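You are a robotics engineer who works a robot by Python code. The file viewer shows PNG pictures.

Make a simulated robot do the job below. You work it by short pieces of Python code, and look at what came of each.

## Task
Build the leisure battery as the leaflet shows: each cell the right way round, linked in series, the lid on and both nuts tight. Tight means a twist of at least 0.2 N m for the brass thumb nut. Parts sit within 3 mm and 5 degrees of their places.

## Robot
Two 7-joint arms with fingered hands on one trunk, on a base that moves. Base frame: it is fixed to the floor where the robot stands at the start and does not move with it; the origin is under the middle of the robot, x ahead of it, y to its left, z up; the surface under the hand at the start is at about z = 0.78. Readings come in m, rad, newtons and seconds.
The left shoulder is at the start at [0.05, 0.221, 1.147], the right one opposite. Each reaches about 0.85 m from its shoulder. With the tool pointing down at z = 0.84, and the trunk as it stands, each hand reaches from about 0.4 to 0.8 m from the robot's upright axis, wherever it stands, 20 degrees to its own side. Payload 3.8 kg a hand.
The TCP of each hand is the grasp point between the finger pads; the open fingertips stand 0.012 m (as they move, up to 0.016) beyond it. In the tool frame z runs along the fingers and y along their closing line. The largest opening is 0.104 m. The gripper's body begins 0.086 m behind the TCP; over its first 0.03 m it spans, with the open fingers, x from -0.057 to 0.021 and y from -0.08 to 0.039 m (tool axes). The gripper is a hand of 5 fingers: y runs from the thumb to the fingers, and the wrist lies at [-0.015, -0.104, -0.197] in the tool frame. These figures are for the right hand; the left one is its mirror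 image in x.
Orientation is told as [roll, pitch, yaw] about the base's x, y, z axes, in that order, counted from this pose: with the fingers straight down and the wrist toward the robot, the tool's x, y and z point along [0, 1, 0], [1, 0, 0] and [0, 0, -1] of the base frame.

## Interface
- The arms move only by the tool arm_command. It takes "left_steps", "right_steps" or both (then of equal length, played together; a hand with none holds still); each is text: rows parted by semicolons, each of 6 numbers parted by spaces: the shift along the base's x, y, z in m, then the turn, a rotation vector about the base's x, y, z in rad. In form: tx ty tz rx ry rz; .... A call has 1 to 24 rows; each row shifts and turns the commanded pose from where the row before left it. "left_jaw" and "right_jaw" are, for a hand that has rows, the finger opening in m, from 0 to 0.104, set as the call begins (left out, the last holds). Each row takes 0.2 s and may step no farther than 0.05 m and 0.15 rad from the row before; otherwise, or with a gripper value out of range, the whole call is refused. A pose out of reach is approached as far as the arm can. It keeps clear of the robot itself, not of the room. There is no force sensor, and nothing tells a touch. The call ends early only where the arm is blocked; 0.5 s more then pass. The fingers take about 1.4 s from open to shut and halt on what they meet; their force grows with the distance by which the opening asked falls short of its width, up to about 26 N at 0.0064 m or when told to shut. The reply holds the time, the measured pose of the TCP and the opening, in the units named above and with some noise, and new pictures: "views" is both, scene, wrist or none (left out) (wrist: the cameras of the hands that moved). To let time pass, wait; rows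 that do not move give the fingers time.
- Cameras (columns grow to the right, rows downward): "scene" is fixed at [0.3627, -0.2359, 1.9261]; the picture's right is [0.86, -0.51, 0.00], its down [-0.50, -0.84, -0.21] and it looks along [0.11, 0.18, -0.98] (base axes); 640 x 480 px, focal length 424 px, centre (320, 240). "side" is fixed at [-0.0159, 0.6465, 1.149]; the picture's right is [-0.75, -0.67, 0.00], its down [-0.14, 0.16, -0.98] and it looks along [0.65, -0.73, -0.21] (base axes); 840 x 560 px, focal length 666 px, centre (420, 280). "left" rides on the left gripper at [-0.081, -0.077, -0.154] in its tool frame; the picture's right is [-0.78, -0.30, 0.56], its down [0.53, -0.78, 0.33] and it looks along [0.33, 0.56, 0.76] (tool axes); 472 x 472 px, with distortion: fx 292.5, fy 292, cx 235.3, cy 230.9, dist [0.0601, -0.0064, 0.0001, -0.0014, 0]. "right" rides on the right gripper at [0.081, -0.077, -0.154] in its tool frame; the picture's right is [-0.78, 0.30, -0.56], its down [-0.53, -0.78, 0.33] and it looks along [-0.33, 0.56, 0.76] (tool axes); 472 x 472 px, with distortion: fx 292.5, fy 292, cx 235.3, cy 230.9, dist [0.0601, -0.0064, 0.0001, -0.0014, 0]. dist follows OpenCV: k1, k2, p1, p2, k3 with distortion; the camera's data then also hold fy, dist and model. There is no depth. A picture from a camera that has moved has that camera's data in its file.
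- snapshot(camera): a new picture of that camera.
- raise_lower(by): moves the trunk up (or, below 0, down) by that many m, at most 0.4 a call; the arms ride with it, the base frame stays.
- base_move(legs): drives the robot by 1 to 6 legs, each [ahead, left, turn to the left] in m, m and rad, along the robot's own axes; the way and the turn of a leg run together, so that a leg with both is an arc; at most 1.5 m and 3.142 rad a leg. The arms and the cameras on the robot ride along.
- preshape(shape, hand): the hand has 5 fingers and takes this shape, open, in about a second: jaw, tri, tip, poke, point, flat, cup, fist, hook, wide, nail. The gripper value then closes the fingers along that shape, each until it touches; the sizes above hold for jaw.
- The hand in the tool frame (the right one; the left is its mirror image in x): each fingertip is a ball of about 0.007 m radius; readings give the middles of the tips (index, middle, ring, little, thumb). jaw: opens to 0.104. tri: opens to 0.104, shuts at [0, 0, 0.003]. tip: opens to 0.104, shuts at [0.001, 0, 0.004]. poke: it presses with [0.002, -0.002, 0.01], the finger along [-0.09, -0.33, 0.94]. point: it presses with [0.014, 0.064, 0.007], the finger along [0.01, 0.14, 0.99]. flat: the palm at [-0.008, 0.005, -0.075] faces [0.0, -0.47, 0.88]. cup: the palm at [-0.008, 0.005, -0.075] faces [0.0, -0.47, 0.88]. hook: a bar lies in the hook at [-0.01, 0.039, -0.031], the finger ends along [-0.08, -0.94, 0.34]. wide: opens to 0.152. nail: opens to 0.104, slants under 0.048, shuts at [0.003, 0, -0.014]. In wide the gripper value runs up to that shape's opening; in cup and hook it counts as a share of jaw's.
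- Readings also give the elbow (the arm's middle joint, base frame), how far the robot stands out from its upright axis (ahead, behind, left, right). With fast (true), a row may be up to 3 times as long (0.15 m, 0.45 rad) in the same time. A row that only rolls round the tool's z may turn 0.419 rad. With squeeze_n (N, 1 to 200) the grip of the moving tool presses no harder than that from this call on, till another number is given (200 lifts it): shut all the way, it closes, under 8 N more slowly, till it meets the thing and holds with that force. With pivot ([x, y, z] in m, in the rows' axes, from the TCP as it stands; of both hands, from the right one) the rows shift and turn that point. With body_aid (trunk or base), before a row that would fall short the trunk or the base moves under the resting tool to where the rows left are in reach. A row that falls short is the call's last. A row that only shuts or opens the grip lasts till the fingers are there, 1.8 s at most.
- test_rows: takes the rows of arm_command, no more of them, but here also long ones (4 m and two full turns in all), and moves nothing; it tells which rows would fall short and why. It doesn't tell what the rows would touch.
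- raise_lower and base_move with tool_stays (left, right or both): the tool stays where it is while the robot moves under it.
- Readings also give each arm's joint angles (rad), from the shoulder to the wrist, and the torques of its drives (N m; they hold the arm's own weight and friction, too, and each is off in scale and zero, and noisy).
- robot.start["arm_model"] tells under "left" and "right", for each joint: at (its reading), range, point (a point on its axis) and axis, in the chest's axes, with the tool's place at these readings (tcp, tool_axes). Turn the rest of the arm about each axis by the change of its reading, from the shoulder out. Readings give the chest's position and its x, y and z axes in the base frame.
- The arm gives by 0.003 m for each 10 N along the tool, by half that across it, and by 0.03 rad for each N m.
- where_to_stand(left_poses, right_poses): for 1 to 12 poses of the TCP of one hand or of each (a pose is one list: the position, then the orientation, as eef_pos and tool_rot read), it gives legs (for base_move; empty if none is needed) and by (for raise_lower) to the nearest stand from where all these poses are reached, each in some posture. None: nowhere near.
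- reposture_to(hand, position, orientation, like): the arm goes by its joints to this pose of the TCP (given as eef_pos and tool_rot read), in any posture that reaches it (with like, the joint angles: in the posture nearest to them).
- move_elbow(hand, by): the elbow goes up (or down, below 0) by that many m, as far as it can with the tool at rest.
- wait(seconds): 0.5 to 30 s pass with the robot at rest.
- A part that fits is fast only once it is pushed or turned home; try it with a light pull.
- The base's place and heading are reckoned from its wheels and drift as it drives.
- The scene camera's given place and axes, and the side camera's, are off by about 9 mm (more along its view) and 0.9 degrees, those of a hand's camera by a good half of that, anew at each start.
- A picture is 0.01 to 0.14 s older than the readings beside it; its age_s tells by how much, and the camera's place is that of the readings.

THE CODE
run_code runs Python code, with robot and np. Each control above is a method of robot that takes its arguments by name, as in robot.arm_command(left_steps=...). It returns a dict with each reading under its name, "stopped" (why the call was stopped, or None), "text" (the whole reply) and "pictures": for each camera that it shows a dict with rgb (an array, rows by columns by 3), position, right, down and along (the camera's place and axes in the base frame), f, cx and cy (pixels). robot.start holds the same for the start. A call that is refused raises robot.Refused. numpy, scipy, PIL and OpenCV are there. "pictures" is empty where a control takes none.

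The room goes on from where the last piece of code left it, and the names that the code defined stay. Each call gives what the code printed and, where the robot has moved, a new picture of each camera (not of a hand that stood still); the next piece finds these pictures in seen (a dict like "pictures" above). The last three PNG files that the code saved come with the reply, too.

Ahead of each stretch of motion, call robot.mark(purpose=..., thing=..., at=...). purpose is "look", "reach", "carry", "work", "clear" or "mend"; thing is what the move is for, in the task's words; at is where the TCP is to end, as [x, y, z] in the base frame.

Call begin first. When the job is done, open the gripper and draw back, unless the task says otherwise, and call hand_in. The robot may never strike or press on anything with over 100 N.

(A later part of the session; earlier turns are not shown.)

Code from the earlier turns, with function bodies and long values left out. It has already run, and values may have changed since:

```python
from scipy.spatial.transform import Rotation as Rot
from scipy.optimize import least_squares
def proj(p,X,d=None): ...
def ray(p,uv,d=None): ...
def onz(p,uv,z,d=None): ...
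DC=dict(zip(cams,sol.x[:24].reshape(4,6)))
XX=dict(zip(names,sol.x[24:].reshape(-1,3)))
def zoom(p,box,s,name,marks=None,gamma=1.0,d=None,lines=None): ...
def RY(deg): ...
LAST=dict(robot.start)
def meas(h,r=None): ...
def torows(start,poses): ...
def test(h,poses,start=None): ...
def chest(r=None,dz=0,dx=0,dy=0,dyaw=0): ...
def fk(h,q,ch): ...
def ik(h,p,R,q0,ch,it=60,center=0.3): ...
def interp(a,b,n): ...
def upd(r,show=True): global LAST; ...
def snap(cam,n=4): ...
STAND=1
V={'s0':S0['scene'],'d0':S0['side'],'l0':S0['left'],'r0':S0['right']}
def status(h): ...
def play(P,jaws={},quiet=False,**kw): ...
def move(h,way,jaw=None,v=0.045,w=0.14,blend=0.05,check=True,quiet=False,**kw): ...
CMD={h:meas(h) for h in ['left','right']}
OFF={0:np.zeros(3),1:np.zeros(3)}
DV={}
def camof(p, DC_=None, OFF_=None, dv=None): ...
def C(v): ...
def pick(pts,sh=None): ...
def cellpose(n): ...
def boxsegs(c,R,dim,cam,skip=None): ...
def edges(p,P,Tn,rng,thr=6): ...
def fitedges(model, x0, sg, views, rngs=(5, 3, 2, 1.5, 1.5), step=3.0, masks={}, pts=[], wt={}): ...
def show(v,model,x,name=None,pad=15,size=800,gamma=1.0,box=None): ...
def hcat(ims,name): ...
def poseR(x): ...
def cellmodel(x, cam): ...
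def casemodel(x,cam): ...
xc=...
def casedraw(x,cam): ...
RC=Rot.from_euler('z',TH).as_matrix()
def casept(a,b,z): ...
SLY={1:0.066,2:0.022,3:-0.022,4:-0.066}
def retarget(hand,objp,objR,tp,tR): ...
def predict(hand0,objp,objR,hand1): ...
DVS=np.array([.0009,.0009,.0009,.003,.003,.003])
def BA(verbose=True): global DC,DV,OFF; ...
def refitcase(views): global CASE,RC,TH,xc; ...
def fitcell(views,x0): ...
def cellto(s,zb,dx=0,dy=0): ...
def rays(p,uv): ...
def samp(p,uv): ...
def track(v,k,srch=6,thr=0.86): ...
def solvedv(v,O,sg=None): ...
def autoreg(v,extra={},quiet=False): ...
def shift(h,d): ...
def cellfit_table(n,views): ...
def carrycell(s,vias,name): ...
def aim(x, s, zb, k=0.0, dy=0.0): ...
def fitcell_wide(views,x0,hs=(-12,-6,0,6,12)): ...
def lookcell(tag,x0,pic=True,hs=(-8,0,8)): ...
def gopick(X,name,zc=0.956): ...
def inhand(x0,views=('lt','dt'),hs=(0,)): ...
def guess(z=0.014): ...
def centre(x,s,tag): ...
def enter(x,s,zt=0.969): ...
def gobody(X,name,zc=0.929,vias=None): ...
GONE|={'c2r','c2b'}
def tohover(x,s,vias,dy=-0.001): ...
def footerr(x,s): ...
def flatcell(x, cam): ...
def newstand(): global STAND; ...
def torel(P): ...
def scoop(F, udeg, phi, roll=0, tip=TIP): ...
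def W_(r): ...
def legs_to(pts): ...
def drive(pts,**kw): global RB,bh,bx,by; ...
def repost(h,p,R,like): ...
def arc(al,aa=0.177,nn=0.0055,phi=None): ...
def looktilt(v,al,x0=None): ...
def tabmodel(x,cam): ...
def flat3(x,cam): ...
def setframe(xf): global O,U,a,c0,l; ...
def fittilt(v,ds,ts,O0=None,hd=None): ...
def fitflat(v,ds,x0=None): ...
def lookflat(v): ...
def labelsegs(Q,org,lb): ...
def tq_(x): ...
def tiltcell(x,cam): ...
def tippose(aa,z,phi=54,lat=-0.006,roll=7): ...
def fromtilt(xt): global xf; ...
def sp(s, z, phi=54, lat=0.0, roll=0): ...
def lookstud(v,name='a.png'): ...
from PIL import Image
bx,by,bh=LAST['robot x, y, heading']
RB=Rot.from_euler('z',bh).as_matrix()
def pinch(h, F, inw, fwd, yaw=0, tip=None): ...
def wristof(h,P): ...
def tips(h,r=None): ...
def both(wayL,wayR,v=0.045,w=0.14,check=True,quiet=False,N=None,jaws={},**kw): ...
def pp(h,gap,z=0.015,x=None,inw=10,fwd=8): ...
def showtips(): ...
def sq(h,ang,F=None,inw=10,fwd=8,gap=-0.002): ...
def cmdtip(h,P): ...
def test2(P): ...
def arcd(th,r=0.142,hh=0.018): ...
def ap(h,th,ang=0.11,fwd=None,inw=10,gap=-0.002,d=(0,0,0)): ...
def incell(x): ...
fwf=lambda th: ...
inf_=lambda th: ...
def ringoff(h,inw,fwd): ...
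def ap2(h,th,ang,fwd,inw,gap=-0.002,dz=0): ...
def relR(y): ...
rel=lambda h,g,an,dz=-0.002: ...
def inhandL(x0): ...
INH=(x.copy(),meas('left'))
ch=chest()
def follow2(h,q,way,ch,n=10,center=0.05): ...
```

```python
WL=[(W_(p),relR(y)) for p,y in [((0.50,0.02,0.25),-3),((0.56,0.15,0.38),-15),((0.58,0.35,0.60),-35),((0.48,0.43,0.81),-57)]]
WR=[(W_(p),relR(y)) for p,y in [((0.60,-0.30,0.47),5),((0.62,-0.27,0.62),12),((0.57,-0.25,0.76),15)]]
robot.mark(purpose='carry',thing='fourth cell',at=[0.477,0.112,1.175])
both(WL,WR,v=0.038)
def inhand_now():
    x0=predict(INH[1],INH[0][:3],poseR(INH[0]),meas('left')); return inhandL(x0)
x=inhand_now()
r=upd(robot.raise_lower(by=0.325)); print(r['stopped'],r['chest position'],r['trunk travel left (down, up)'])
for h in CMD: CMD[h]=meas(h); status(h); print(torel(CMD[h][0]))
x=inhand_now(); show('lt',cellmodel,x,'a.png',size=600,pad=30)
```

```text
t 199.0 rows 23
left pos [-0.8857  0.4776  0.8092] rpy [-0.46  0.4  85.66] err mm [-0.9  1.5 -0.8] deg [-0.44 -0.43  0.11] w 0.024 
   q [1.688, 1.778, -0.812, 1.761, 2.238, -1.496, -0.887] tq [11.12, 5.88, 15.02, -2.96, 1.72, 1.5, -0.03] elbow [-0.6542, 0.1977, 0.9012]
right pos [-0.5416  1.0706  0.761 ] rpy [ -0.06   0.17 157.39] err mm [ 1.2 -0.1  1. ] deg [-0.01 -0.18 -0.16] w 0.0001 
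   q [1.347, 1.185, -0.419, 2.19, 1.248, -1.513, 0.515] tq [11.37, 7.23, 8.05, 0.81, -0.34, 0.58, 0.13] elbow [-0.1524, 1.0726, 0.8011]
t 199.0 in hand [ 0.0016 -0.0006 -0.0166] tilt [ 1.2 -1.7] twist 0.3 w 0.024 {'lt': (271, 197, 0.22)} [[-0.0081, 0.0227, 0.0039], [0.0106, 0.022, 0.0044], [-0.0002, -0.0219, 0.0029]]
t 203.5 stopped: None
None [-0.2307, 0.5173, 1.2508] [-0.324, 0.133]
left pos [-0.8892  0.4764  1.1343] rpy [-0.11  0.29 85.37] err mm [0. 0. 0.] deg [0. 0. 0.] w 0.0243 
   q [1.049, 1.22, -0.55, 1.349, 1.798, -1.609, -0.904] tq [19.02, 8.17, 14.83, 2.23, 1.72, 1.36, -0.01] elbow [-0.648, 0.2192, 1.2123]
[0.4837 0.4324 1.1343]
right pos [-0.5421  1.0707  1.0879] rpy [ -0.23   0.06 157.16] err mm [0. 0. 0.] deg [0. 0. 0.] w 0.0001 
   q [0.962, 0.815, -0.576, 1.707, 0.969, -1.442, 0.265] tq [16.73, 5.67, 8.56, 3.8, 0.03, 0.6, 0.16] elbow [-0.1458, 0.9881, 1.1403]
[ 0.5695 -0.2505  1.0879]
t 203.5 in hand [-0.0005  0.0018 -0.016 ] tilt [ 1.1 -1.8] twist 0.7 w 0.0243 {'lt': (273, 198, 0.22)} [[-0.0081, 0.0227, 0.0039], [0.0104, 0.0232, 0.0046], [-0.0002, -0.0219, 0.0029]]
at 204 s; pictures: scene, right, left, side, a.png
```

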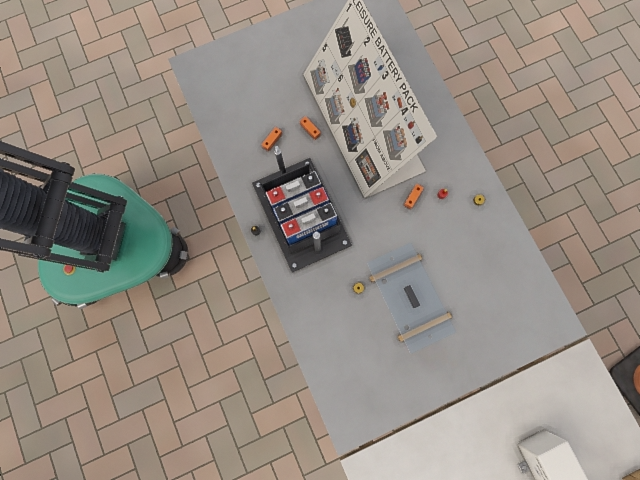

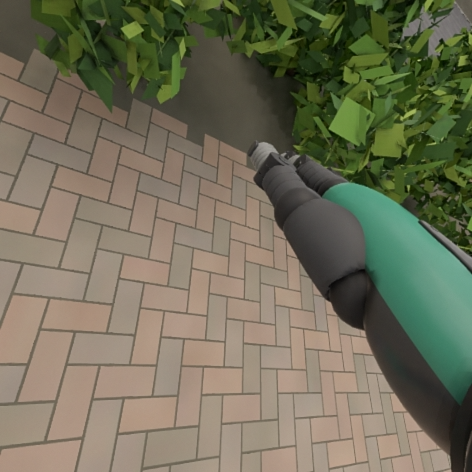

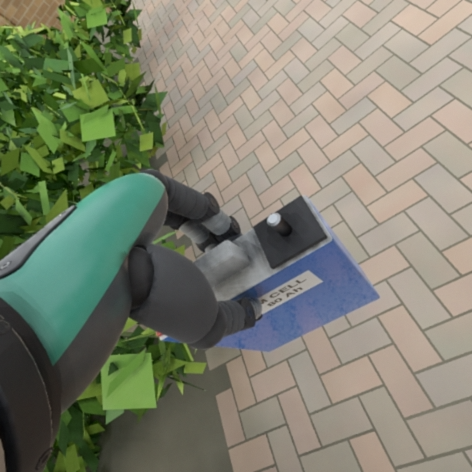

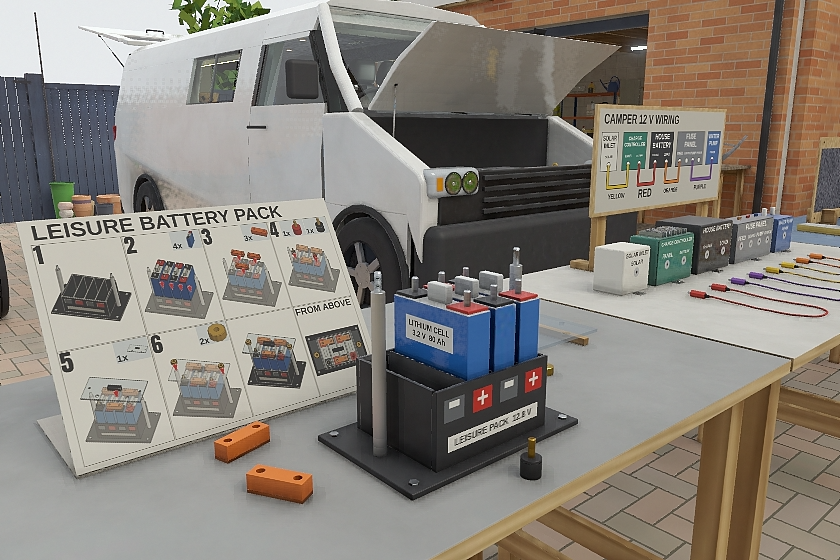

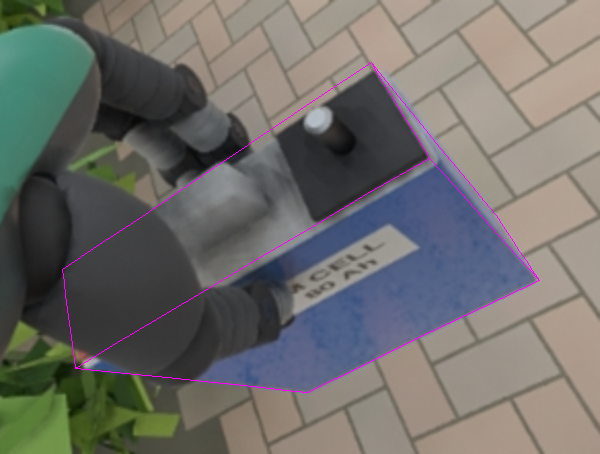

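```python
INH=(x.copy(),meas('left'))
robot.mark(purpose='carry',thing='fourth cell',at=[0.37,0.16,1.18])
move('left',[(W_((0.37,0.38,1.18)),relR(-62))],v=0.035,quiet=True)
r=drive([(-0.235,0.30,55),(-0.13,0.07,-35)]); print(r['stopped'],r['time'])
for h in CMD: status(h)
x=inhand_now()
V['l30']=V['lt']; V['s30']=snap('scene',2); V['d30']=snap('side',2); V['r30']=snap('right',2)
ks=[k for k in XX if k not in GONE]
zoom(V['l30'],(0,0,472,472),2,'a.png',marks=proj(C('l30'),np.array([XX[k] for k in ks])))
zoom(V['r30'],(0,0,472,472),2,'b.png',marks=proj(C('r30'),np.array([XX[k] for k in ks])))
show('d30',cellmodel,x,'c.png',size=600,pad=60)
```

```text
t 214.1 stopped: None
[-0.1329, 0.0651, -0.64] [0.686, 0.364, 0.574, 0.5]
None 214.1
left pos [0.3876 0.1554 1.1821] rpy [ -0.34  -0.46 -98.15] err mm [0. 0. 0.] deg [0. 0. 0.] w 0.0243 
   q [0.867, 1.775, -0.543, 1.862, 2.293, -1.382, -0.878] tq [12.13, 9.11, 14.95, -3.6, 1.75, 1.57, -0.03] elbow [0.182, 0.4684, 1.2973]
right pos [ 0.178  -0.4707  1.0904] rpy [ -0.23   0.   -21.66] err mm [0. 0. 0.] deg [0. 0. 0.] w 0.0001 
   q [0.967, 0.815, -0.576, 1.703, 0.972, -1.447, 0.264] tq [16.71, 5.18, 8.17, 3.49, -0.16, 0.61, 0.14] elbow [-0.2171, -0.3958, 1.1463]
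t 214.1 in hand [ 0.0015  0.003  -0.0164] tilt [ 1.3 -0.9] twist -0.1 w 0.0243 {'lt': (274, 189, 0.26)} [[-0.0081, 0.0227, 0.0039], [0.0104, 0.0232, 0.0046], [0.0016, -0.0216, 0.0022]]
at 214 s; pictures: scene, right, left, side, a.png, b.png, c.png
```

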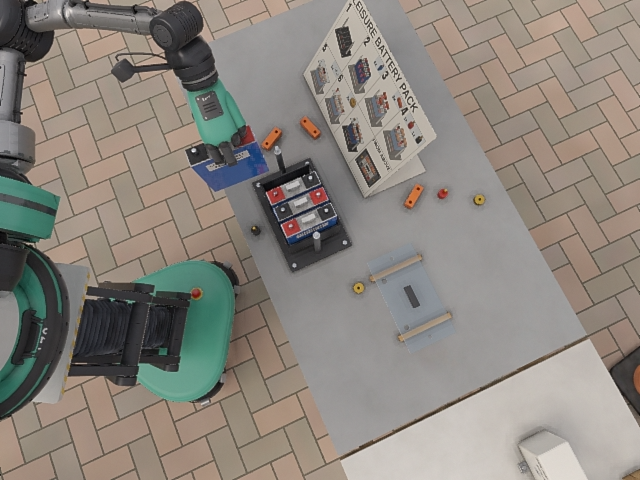

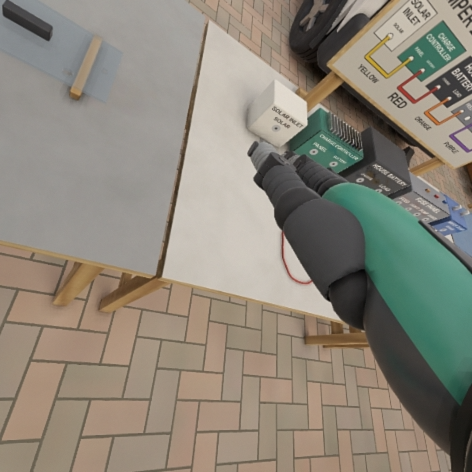

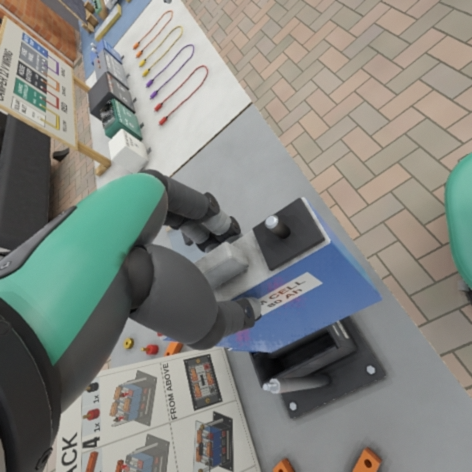

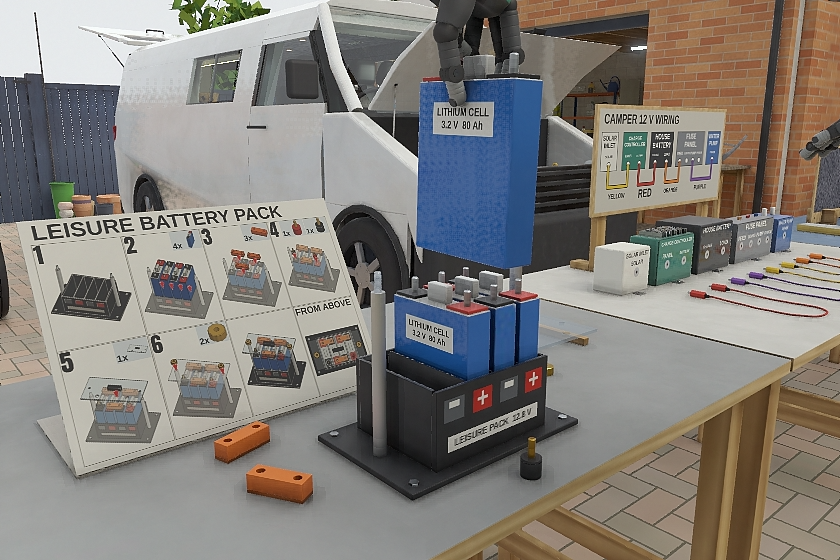

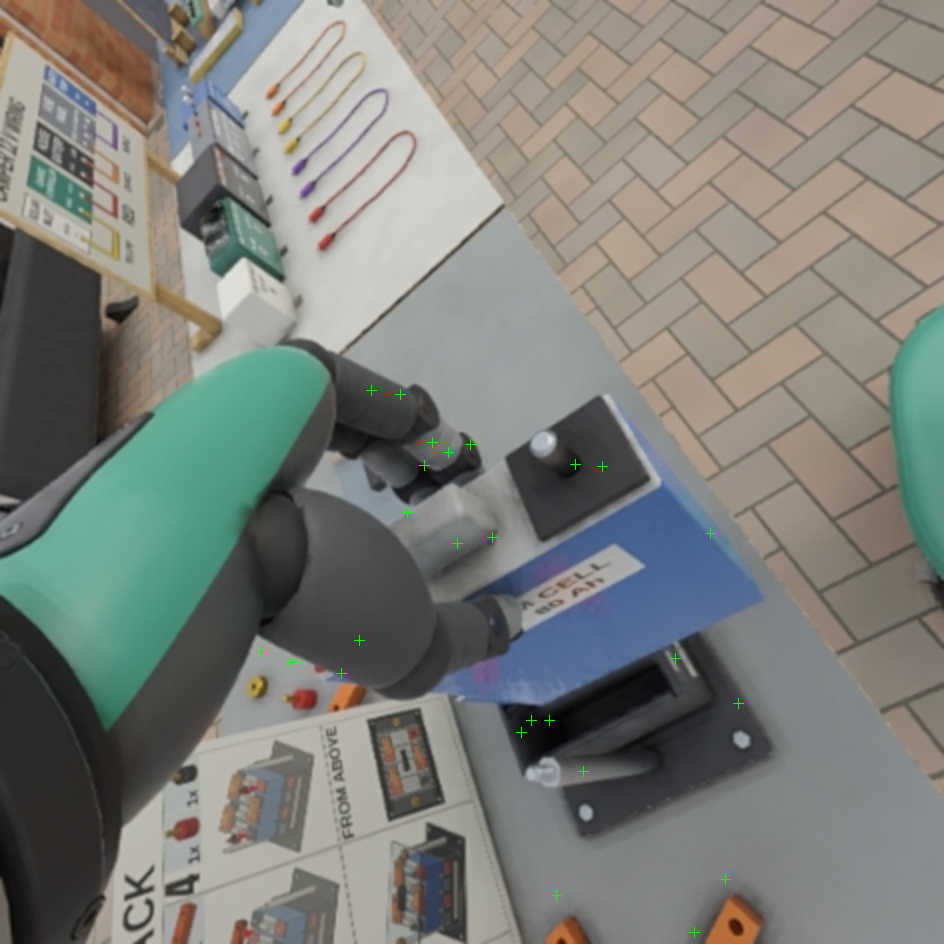

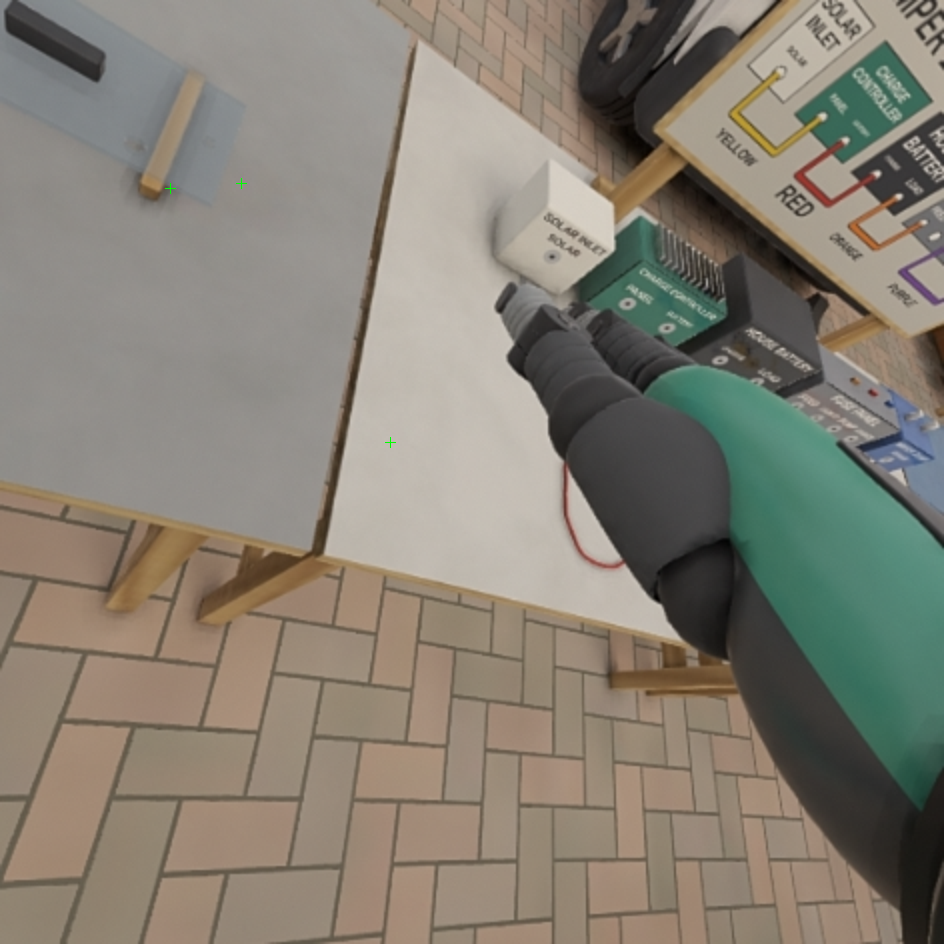

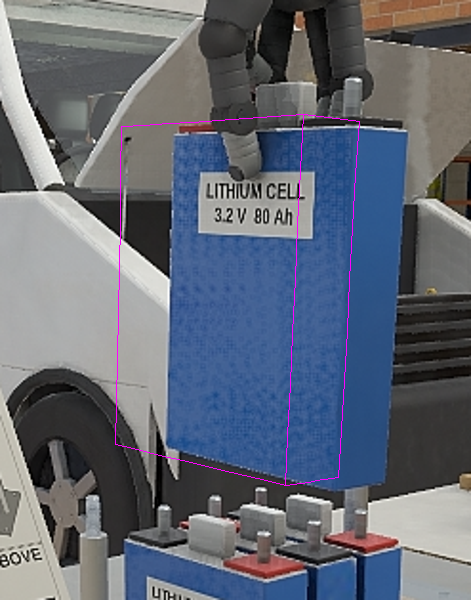

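```python
if '_torows' not in globals(): _torows=torows; _meas=meas; _chest=chest
def TW():
    o=OFF[STAND]; return Rot.from_euler('z',o[2]).as_matrix(),np.array([o[0],o[1],0])
def w2r(P):
    Q,t=TW(); return Q.T@(np.array(P[0])-t),Q.T@P[1]
def r2w(P):
    Q,t=TW(); return Q@P[0]+t,Q@P[1]
def meas(h,r=None): return r2w(_meas(h,r))
def torows(start,poses): return _torows(w2r(start),[w2r(P) for P in poses])
def chest(r=None,**k): return r2w(_chest(r,**k))
def mark(purpose,thing,at): robot.mark(purpose=purpose,thing=thing,at=[float(v) for v in w2r((at,np.eye(3)))[0]])
def basepose():
    global bx,by,bh,RB
    x_,y_,h_=LAST['robot x, y, heading']; p,R=r2w((np.array([x_,y_,0]),Rot.from_euler('z',h_).as_matrix())); bx,by=p[:2]; bh=np.arctan2(R[1,0],R[0,0]); RB=R; return bx,by,np.degrees(bh)
def setoff(o):
    old={h:w2r(CMD[h]) for h in CMD}; OFF[STAND]=np.array(o,float)
    for h in CMD: CMD[h]=r2w(old[h])
    print('OFF',OFF[STAND],'base',np.round(basepose(),4))
def solveoff(obs,sg=[.1,.1,.1]):
    # obs: {view:{landmark:uv}}
    o0=OFF[STAND].copy(); vs=list(obs)
    def res(z):
        O_=dict(OFF); O_[STAND]=z[:3]; r=[(z[:3]-o0)/sg,z[3:]]
        for i,v in enumerate(vs):
            ks=list(obs[v]); r.append(((proj(camof(V[v],DC,O_,z[3+6*i:9+6*i]*DVS),np.array([XX[k] for k in ks]))-np.array([obs[v][k] for k in ks]))/0.4).ravel())
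        return np.concatenate(r)
    sol=least_squares(res,np.r_[o0,np.zeros(6*len(vs))],loss='soft_l1',x_scale=np.r_[[1e-3]*3,np.ones(6*len(vs))]); setoff(sol.x[:3])
    for i,v in enumerate(vs):
        DV[v]=sol.x[3+6*i:9+6*i]*DVS; print(v,(DV[v]*1000).round(1),{k:(proj(C(v),XX[k])[0]-obs[v][k]).round(1).tolist() for k in obs[v]})
solveoff({'l30':{'bB':(370.3,369.3),'bA':(292.8,405.8),'pLt':(265.5,386),'n2':(128,343),'l1b':(368.3,462.8)}})
o=autoreg('l30'); solveoff({'l30':o})
x=fitcell_wide(['l30','d30'],predict(INH[1],INH[0][:3],poseR(INH[0]),meas('left')),(0,)); tp,tR=meas('left'); print('in hand',tR.T@(x[:3]-tp))
both_=lambda x_,cam: cellmodel(x_,cam)+casedraw(xc,cam)
hcat([show(v,both_,x,size=700,gamma=0.7) for v in ['l30','d30']],'a.png')
```

```text
OFF [-0.0208 -0.0066 -0.0309] base [ -0.1516   0.0626 -38.4391]
l30 [-0.  -0.   0.1 -2.5 -0.9 -0. ] {'bB': [0.6, -0.0], 'bA': [0.1, -0.5], 'pLt': [0.0, 0.1], 'n2': [-0.2, 0.2], 'l1b': [-0.6, 0.1]}
l30 reg [-0.1 -0.3  0.  -1.3  0.8 -1.5] {'capR': 0.5, 'n2': 0.3}
OFF [-0.023  -0.0205 -0.0182] base [ -0.1547   0.047  -37.7131]
l30 [-0.  -0.  -0.   0.3  0.4  0. ] {'capR': [-0.2, -0.0], 'n2': [0.2, 0.1]}
cell top [0.369  0.1263 1.1959] tilt/head deg [ 0.58 -0.83 -9.1 ] bottom in case frame [-0.1067  0.0686  1.0309] {'l30': (205, 149, 0.24), 'd30': (100, 57, 0.55)}
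in hand [ 0.0018  0.0014 -0.0138]
at 214 s; pictures: a.png
```

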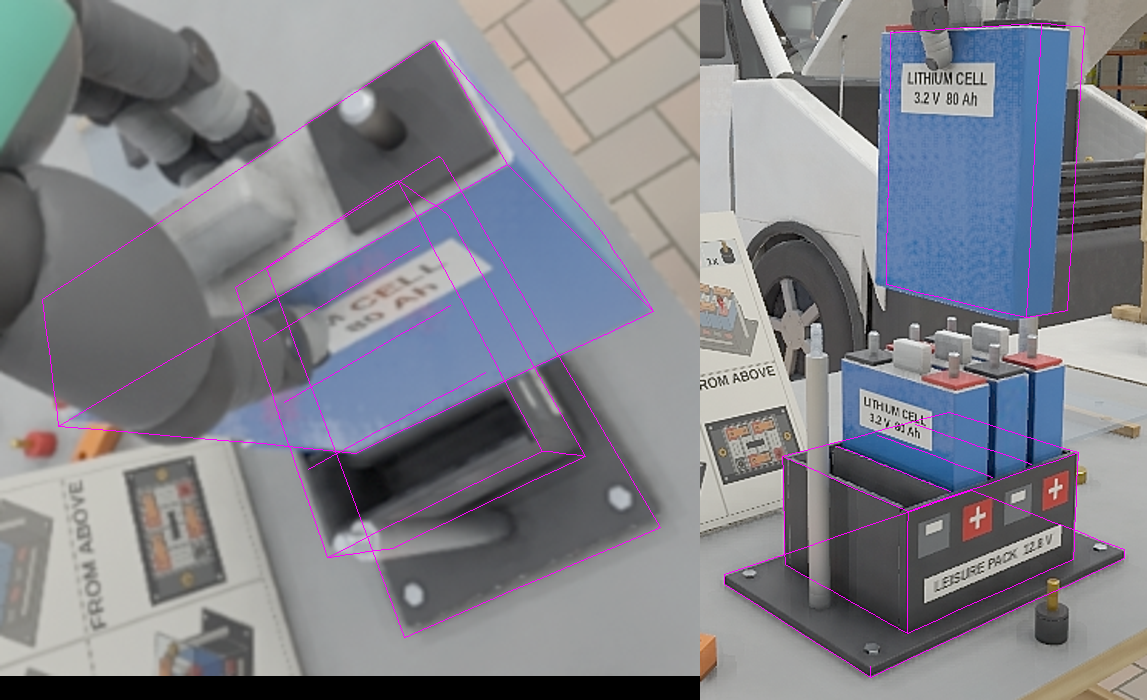

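```python
man={'bB':(370.3,369.3),'bA':(292.8,405.8),'pLt':(265.5,386),'n2':(128,343),'l1b':(368.3,462.8)}
solveoff({'l30':{**man,**o}})
x=fitcell_wide(['l30','d30'],predict(INH[1],INH[0][:3],poseR(INH[0]),meas('left')),(0,)); tp,tR=meas('left'); print('in hand',tR.T@(x[:3]-tp))
hcat([show(v,both_,x,size=700,gamma=0.7) for v in ['l30','d30']],'a.png')
zoom(V['l30'],(250,340,400,472),6,'b.png',marks=proj(C('l30'),np.array([XX[k] for k in ['bA','bB','pLt','pLs','l1b','l2a']])),gamma=0.7)
```

```text
OFF [-0.0203 -0.0053 -0.0349] base [ -0.1509   0.0644 -38.6664]
l30 [ 0.   0.  -0.1 -1.2  1.3 -0. ] {'bB': [0.4, -0.2], 'bA': [-0.0, -0.3], 'pLt': [0.1, 0.2], 'n2': [0.1, 0.6], 'l1b': [-0.5, 0.1], 'capR': [-0.0, -0.2]}
cell top [0.3734 0.1316 1.1949] tilt/head deg [  1.52  -0.81 -10.19] bottom in case frame [-0.1029  0.0771  1.03  ] {'l30': (183, 118, 0.3), 'd30': (242, 165, 0.34)}
in hand [ 0.0017  0.0047 -0.0128]
at 214 s; pictures: a.png, b.png
```

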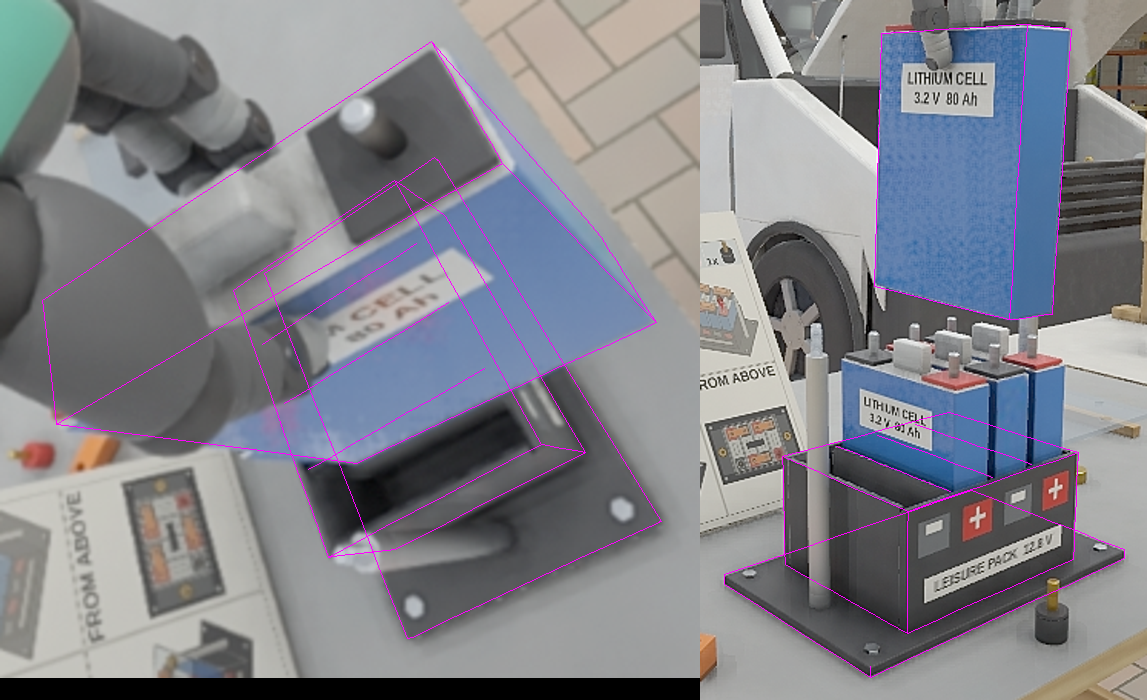

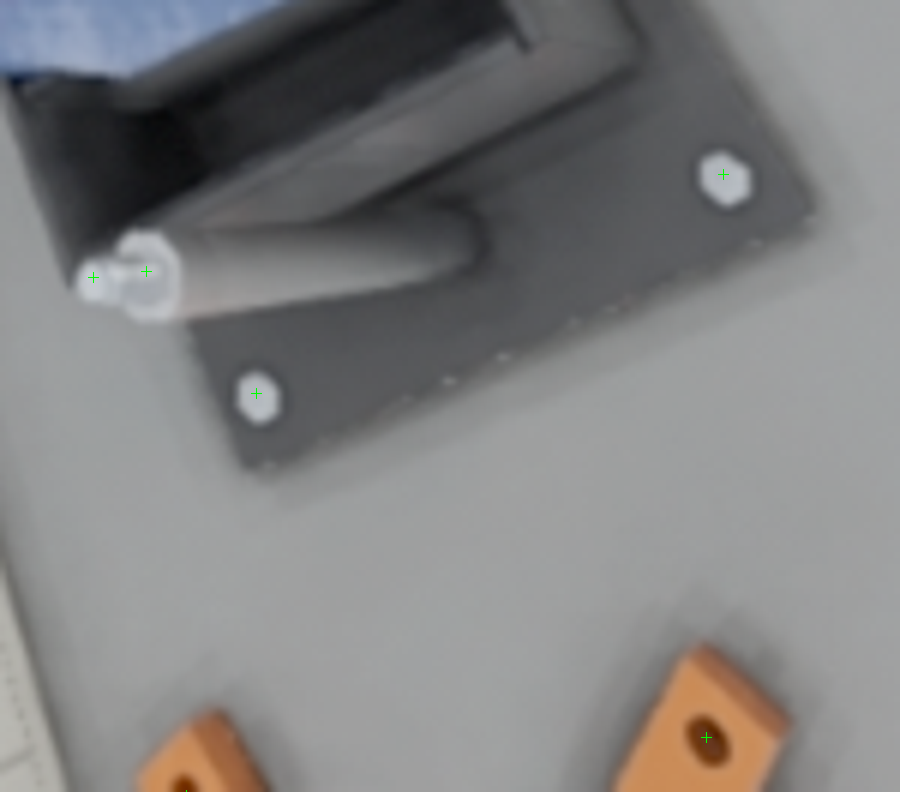

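```python
def blob(v,k,sign=1,r=6,uv=None):
    p=V[v]; uv=proj(C(v),XX[k])[0] if uv is None else np.array(uv,float)
    for it in range(3):
        g=np.arange(-r*4,r*4+1)/4; G=np.stack(np.meshgrid(g,g),-1).reshape(-1,2); m=np.hypot(*G.T)<=r
        I=samp(p,G+uv).reshape(len(G),-1).mean(1)*sign; lo=np.median(I[m&(np.hypot(*G.T)>r-1)]); hi=np.percentile(I[m],98); w=np.clip((I-lo)/(hi-lo)-0.3,0,0.4)*m
        uv=uv+(G*w[:,None]).sum(0)/w.sum()
    return uv
V['l31']=snap('left',4); V['d31']=snap('side',3); DV.pop('l31',None)
o={'bA':blob('l31','bA',1,6.5),'bB':blob('l31','bB',1,6.5),'l1b':blob('l31','l1b',-1,6.5)}
print(o); solvedv('l31',o)
o.update({k:t for k in ['capR','n2','pLt'] for t in [track('l31',k)] if t is not None}); print(o)
if 'pLt' not in o: o['pLt']=np.array([265.6,386.4])+o['bA']-blob('l30','bA',1,6.5)
solveoff({'l31':o})
for vs in [['l31'],['d31'],['l31','d31']]:
    x=fitcell_wide(vs,predict(INH[1],INH[0][:3],poseR(INH[0]),meas('left')),(0,)); tp,tR=meas('left'); print('in hand',tR.T@(x[:3]-tp))
hcat([show(v,both_,x,size=700,gamma=0.7) for v in ['l31','d31']],'a.png')
```

```text
{'bA': array([293.0369, 406.3923]), 'bB': array([370.9006, 369.895 ]), 'l1b': array([368.0599, 463.5663])}
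{'bA': array([293.0369, 406.3923]), 'bB': array([370.9006, 369.895 ]), 'l1b': array([368.0599, 463.5663]), 'capR': array([142.0814, 349.8773]), 'n2': array([126.7807, 343.3233])}
OFF [-0.0195 -0.0067 -0.0328] base [ -0.1502   0.0627 -38.5499]
l31 [ 0.  -0.  -0.3 -1.9  2.4  0. ] {'bA': [-0.2, -0.4], 'bB': [0.0, -0.2], 'l1b': [-0.1, 0.1], 'capR': [0.1, -0.2], 'n2': [0.1, 0.5], 'pLt': [0.2, 0.3]}
cell top [0.3742 0.1343 1.1965] tilt/head deg [  0.4   -0.72 -10.06] bottom in case frame [-0.1029  0.0767  1.0316] {'l31': (205, 151, 0.25)}
in hand [ 0.0014  0.0015 -0.0144]
cell top [0.3725 0.1331 1.1952] tilt/head deg [  0.71  -1.28 -10.75] bottom in case frame [-0.1027  0.076   1.0303] {'d31': (236, 206, 0.19)}
in hand [-0.      0.003  -0.0131]
cell top [0.3738 0.1309 1.1949] tilt/head deg [  1.53  -0.78 -10.24] bottom in case frame [-0.1025  0.0765  1.0299] {'l31': (176, 113, 0.33), 'd31': (242, 175, 0.36)}
in hand [ 0.0016  0.0049 -0.0127]
at 214 s; pictures: a.png
```

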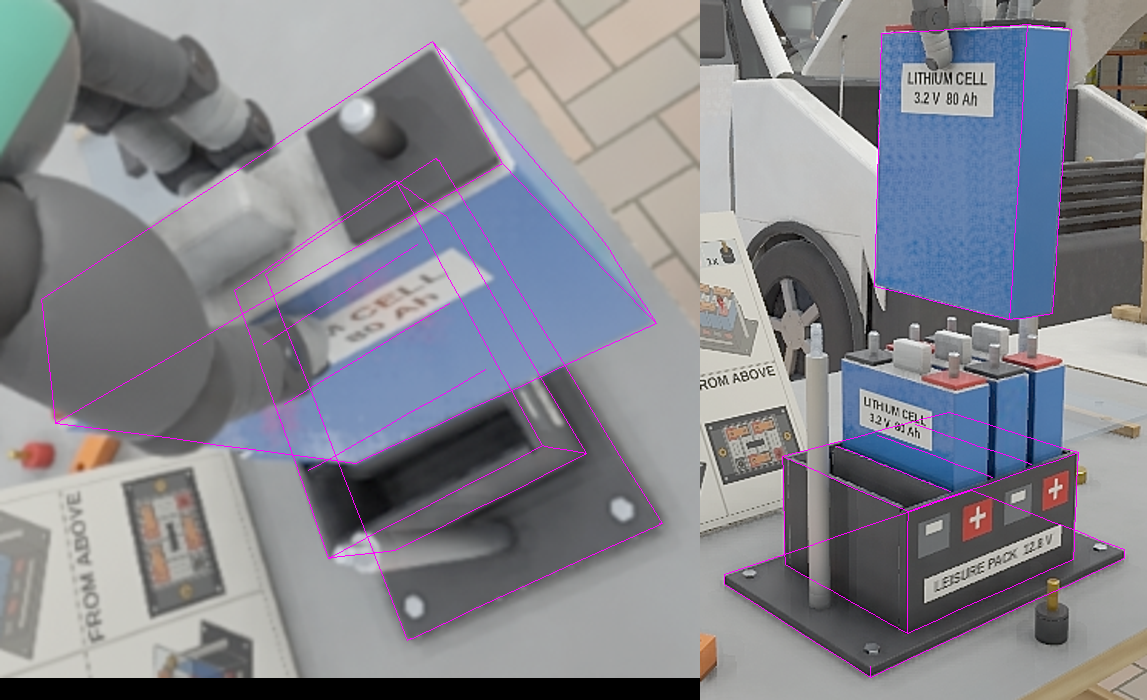

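```python
x=np.array([0.3734,0.1337,1.1958,np.radians(0.55),np.radians(-1.0),np.radians(-10.3)])
mark('carry','fourth cell',casept(0,SLY[1],0.99))
x=tohover(x,1,[],dy=0.0015)
def lookcell2(tag,x0):
    V['l'+tag]=snap('left',3); V['d'+tag]=snap('side',3); DV.pop('l'+tag,None); autoreg('l'+tag)
    xs=[fitcell_wide(vs,x0,(0,)) for vs in(['l'+tag],['d'+tag],['l'+tag,'d'+tag])]
    hcat([show(v+tag,both_,xs[2],size=700,gamma=0.7) for v in 'ld'],'a.png'); return xs
xs=lookcell2('32',x); print([footerr(x_,1) for x_ in xs])
```

```text
t 216.9 rows 8
left pos [0.4744 0.1146 1.0391] rpy [ -0.46  -0.46 -96.88] err mm [-0.9 -0.4 -0.2] deg [ 0.01  0.11 -0.11] w 0.0243 
   q [0.635, 1.365, -0.469, 1.503, 1.944, -1.333, -1.03] tq [17.14, 11.9, 15.61, 0.65, 1.85, 1.16, -0.1] elbow [0.2386, 0.4175, 1.2073]
no registration l32 ['bC']
cell top [0.4743 0.1148 1.055 ] tilt/head deg [ 1.17 -0.46 -6.97] bottom in case frame [-0.002   0.0719  0.89  ] {'l32': (197, 155, 0.27)}
cell top [0.4757 0.1109 1.0509] tilt/head deg [ 0.95 -0.82 -6.93] bottom in case frame [0.0009 0.0676 0.886 ] {'d32': (202, 154, 0.21)}
cell top [0.4728 0.1136 1.0522] tilt/head deg [ 1.43 -1.1  -6.82] bottom in case frame [-0.0015  0.0713  0.8873] {'l32': (207, 146, 0.33), 'd32': (188, 115, 0.5)}
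[array([-0.002 ,  0.0059,  0.89  ]), array([0.0009, 0.0016, 0.886 ]), array([-0.0015,  0.0053,  0.8873])]
at 217 s; pictures: scene, left, side, a.png
```

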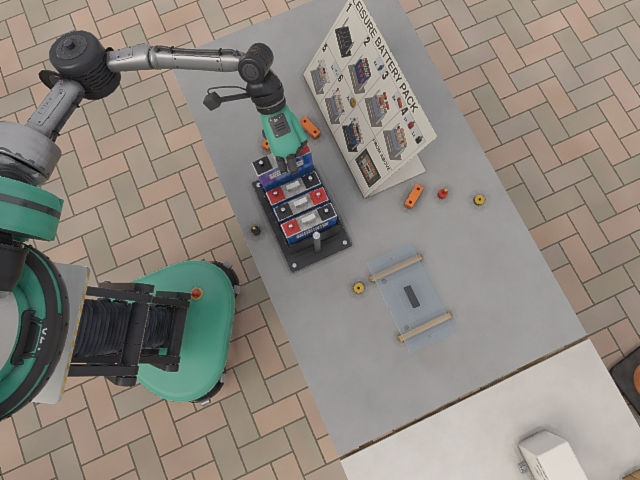

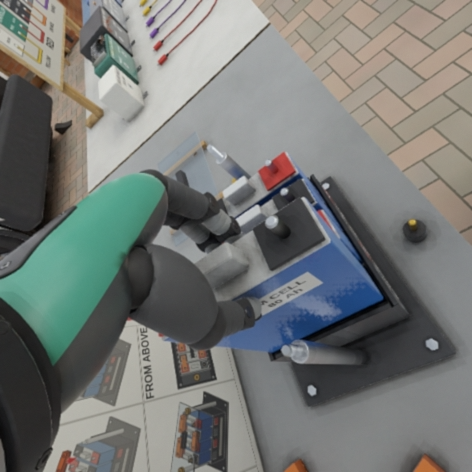

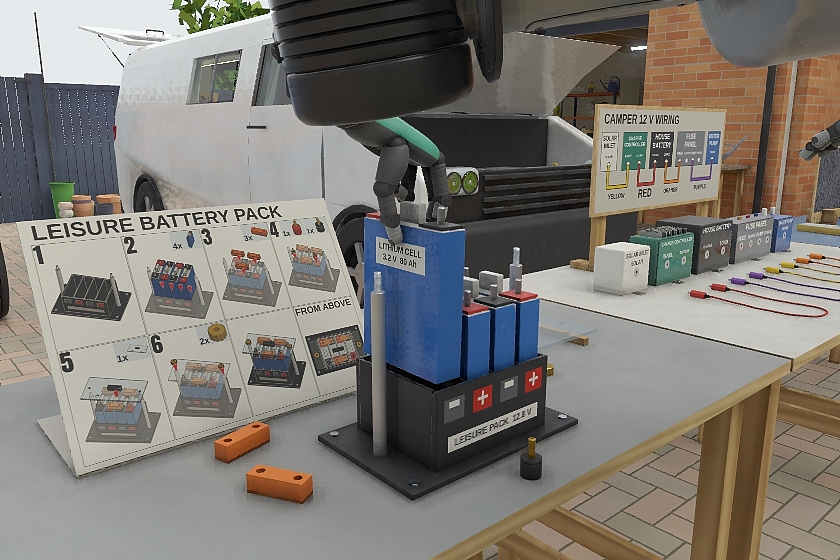

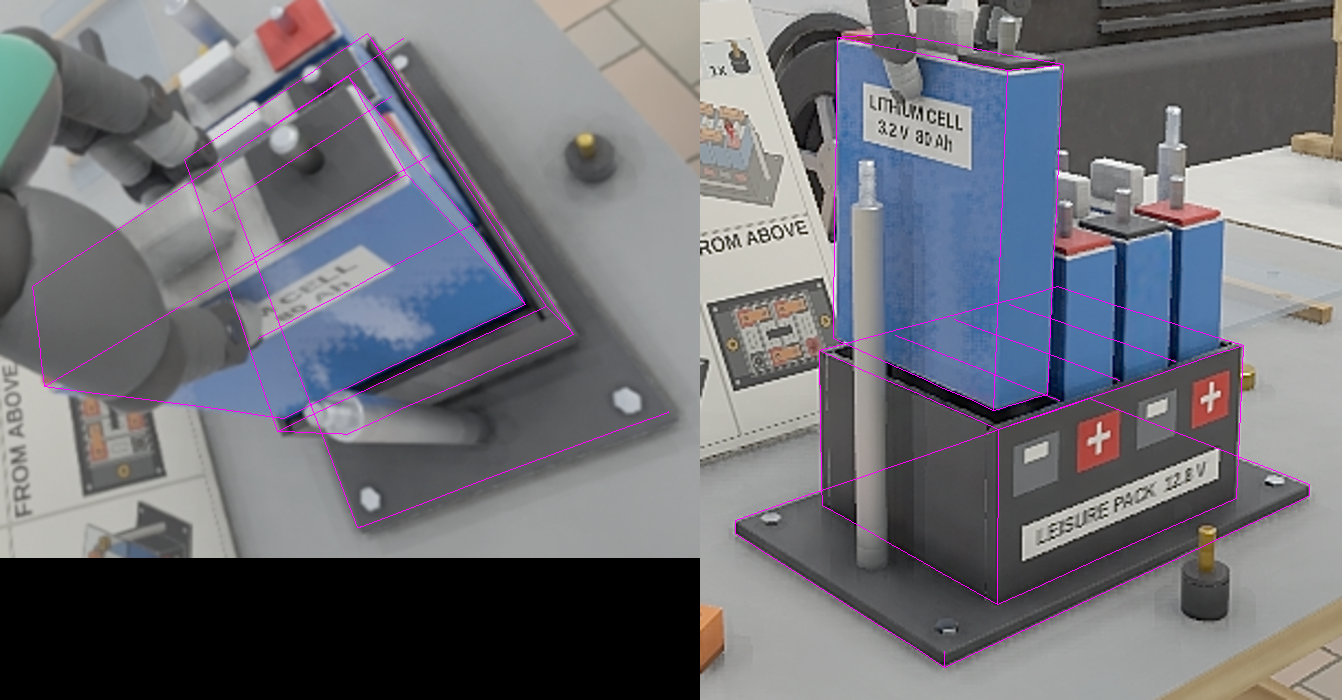

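```python
o31=o
o32={'bA':blob('l32','bA',1,7.5,(312,390.5)),'bB':blob('l32','bB',1,9,(431.5,345))}
solvedv('l32',o32)
for k in ['bC','capB','pRt','pLt']:
    t=track('l32',k,thr=0.8); print(k,t,proj(C('l32'),XX[k])[0])
    if t is not None: o32[k]=t
solveoff({'l31':o31,'l32':o32})
xs=[fitcell_wide(vs,xs[1],(0,)) for vs in(['l32'],['d32'],['l32','d32'])]; print([footerr(x_,1) for x_ in xs])
hcat([show(v,both_,xs[2],size=700,gamma=0.7) for v in ['l32','d32']],'a.png')
zoom(V['l32'],(200,130,460,410),3.5,'b.png',marks=proj(C('l32'),np.array([XX[k] for k in ['bA','bB','bC','pLt','pLs','pRt','capB']])),gamma=0.7)
```

```text
bC [325.8659 186.1764] [324.8659 187.9264]
capB None [409.7377 222.3367]
pRt None [208.6482 149.0364]
pLt None [284.7484 348.8448]
OFF [-0.019  -0.0094 -0.031 ] base [ -0.1497   0.0598 -38.3297]
l31 [-0.2  0.9 -0.2 -0.1  2.1 -0.8] {'bA': [-0.2, -0.5], 'bB': [0.1, -0.2], 'l1b': [-0.1, 0.1], 'capR': [0.0, -0.4], 'n2': [0.0, 0.3], 'pLt': [0.3, 0.6]}
l32 [ 0.2 -0.9 -0.4 -3.2 -0.9  1.6] {'bA': [-0.0, -0.8], 'bB': [0.2, 0.0], 'bC': [-0.4, 0.8]}
cell top [0.4758 0.1089 1.046 ] tilt/head deg [ 1.48 -0.29 -5.38] bottom in case frame [-0.0003  0.0672  0.8811] {'l32': (198, 136, 0.4)}
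cell top [0.4758 0.1108 1.0509] tilt/head deg [ 0.96 -0.79 -6.92] bottom in case frame [0.001  0.0675 0.8859] {'d32': (202, 155, 0.21)}
cell top [0.4737 0.1129 1.0517] tilt/head deg [ 0.45 -1.24 -6.72] bottom in case frame [-0.0001  0.0679  0.8867] {'l32': (221, 193, 0.23), 'd32': (205, 136, 0.37)}
[array([-0.0003,  0.0012,  0.8811]), array([0.001 , 0.0015, 0.8859]), array([-0.0001,  0.0019,  0.8867])]
at 217 s; pictures: a.png, b.png
```

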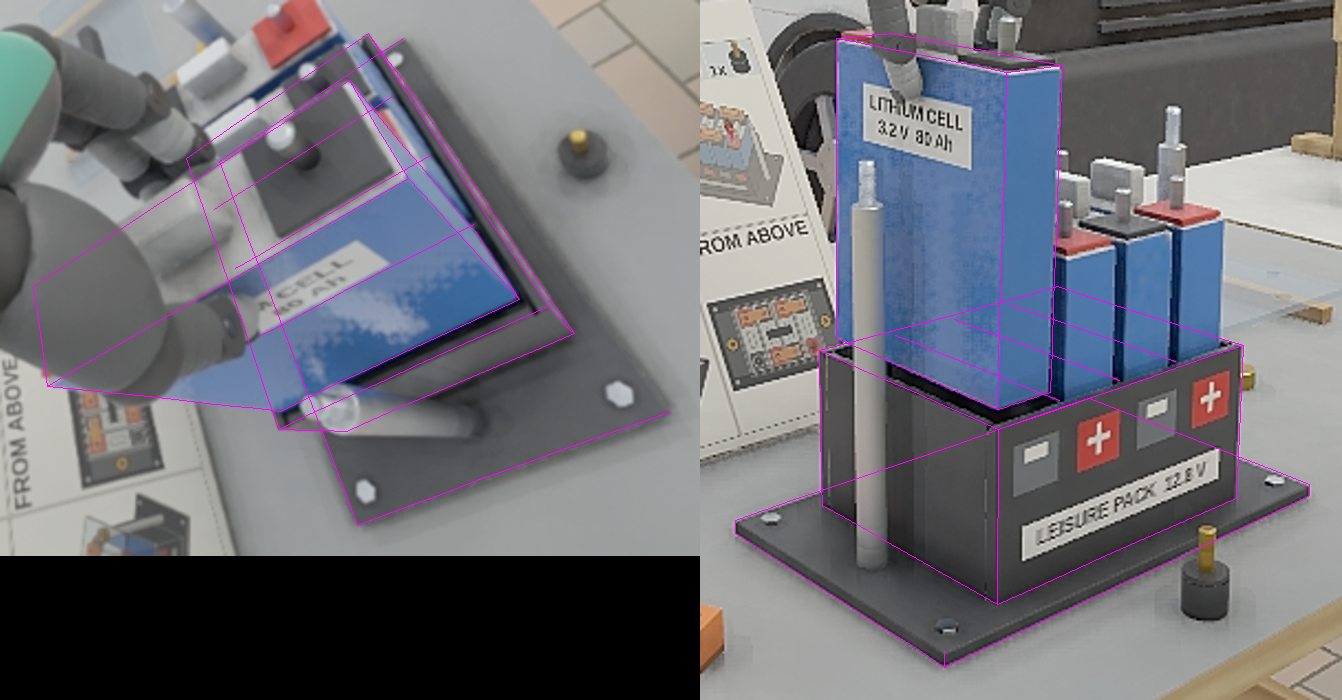

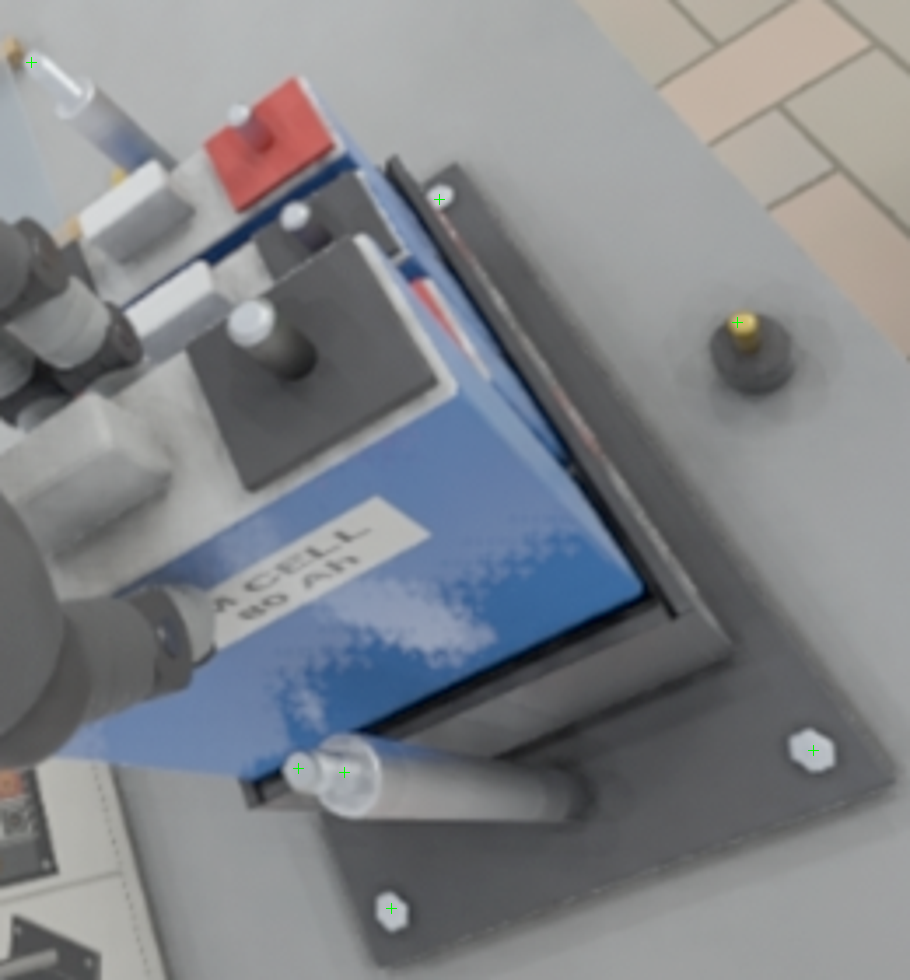

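```python
x=xs[2]; e0=meas('left')[0]-CMD['left'][0]; tq0=np.array(LAST['left_joint torques'])
p,R=CMD['left']
play({'left':[(p+RC@[0,-0.0015,-0.002],R),(p+RC@[0,-0.0015,-0.006],R),(p+RC@[0,-0.0015,-0.016],R)]},quiet=True)
e=meas('left')[0]-CMD['left'][0]-e0; dq=np.array(LAST['left_joint torques'])-tq0; print(e,dq.round(1))
if e[2]<0.003 and dq[0]>-5:
    move('left',[shift('left',RC@[0.002,-0.0005,0.997-CMD['left'][0][2]])],v=0.015)
V['d33']=snap('side',3); V['l33']=snap('left',2); V['s33']=snap('scene',2)
hcat([zoom(V['l33'],(160,170,360,400),3.5,None,gamma=0.8),zoom(V['d33'],(340,190,480,400),4,None,gamma=0.8)],'a.png')
```

```text
[ 0.0011  0.0007 -0.0011] [ 0.6  0.5  0.3  0.2  0.1  0.  -0. ]
t 219.7 rows 4
left pos [0.4784 0.1096 0.9977] rpy [ -0.34  -0.29 -96.89] err mm [ 1.1 -1.4  0.7] deg [ 0.17 -0.02 -0.23] w 0.0243 
   q [0.583, 1.321, -0.492, 1.466, 1.918, -1.272, -1.082] tq [17.07, 12.54, 16.35, 1.83, 1.96, 1.23, -0.04] elbow [0.2345, 0.4161, 1.1904]
at 220 s; pictures: scene, left, side, a.png
```

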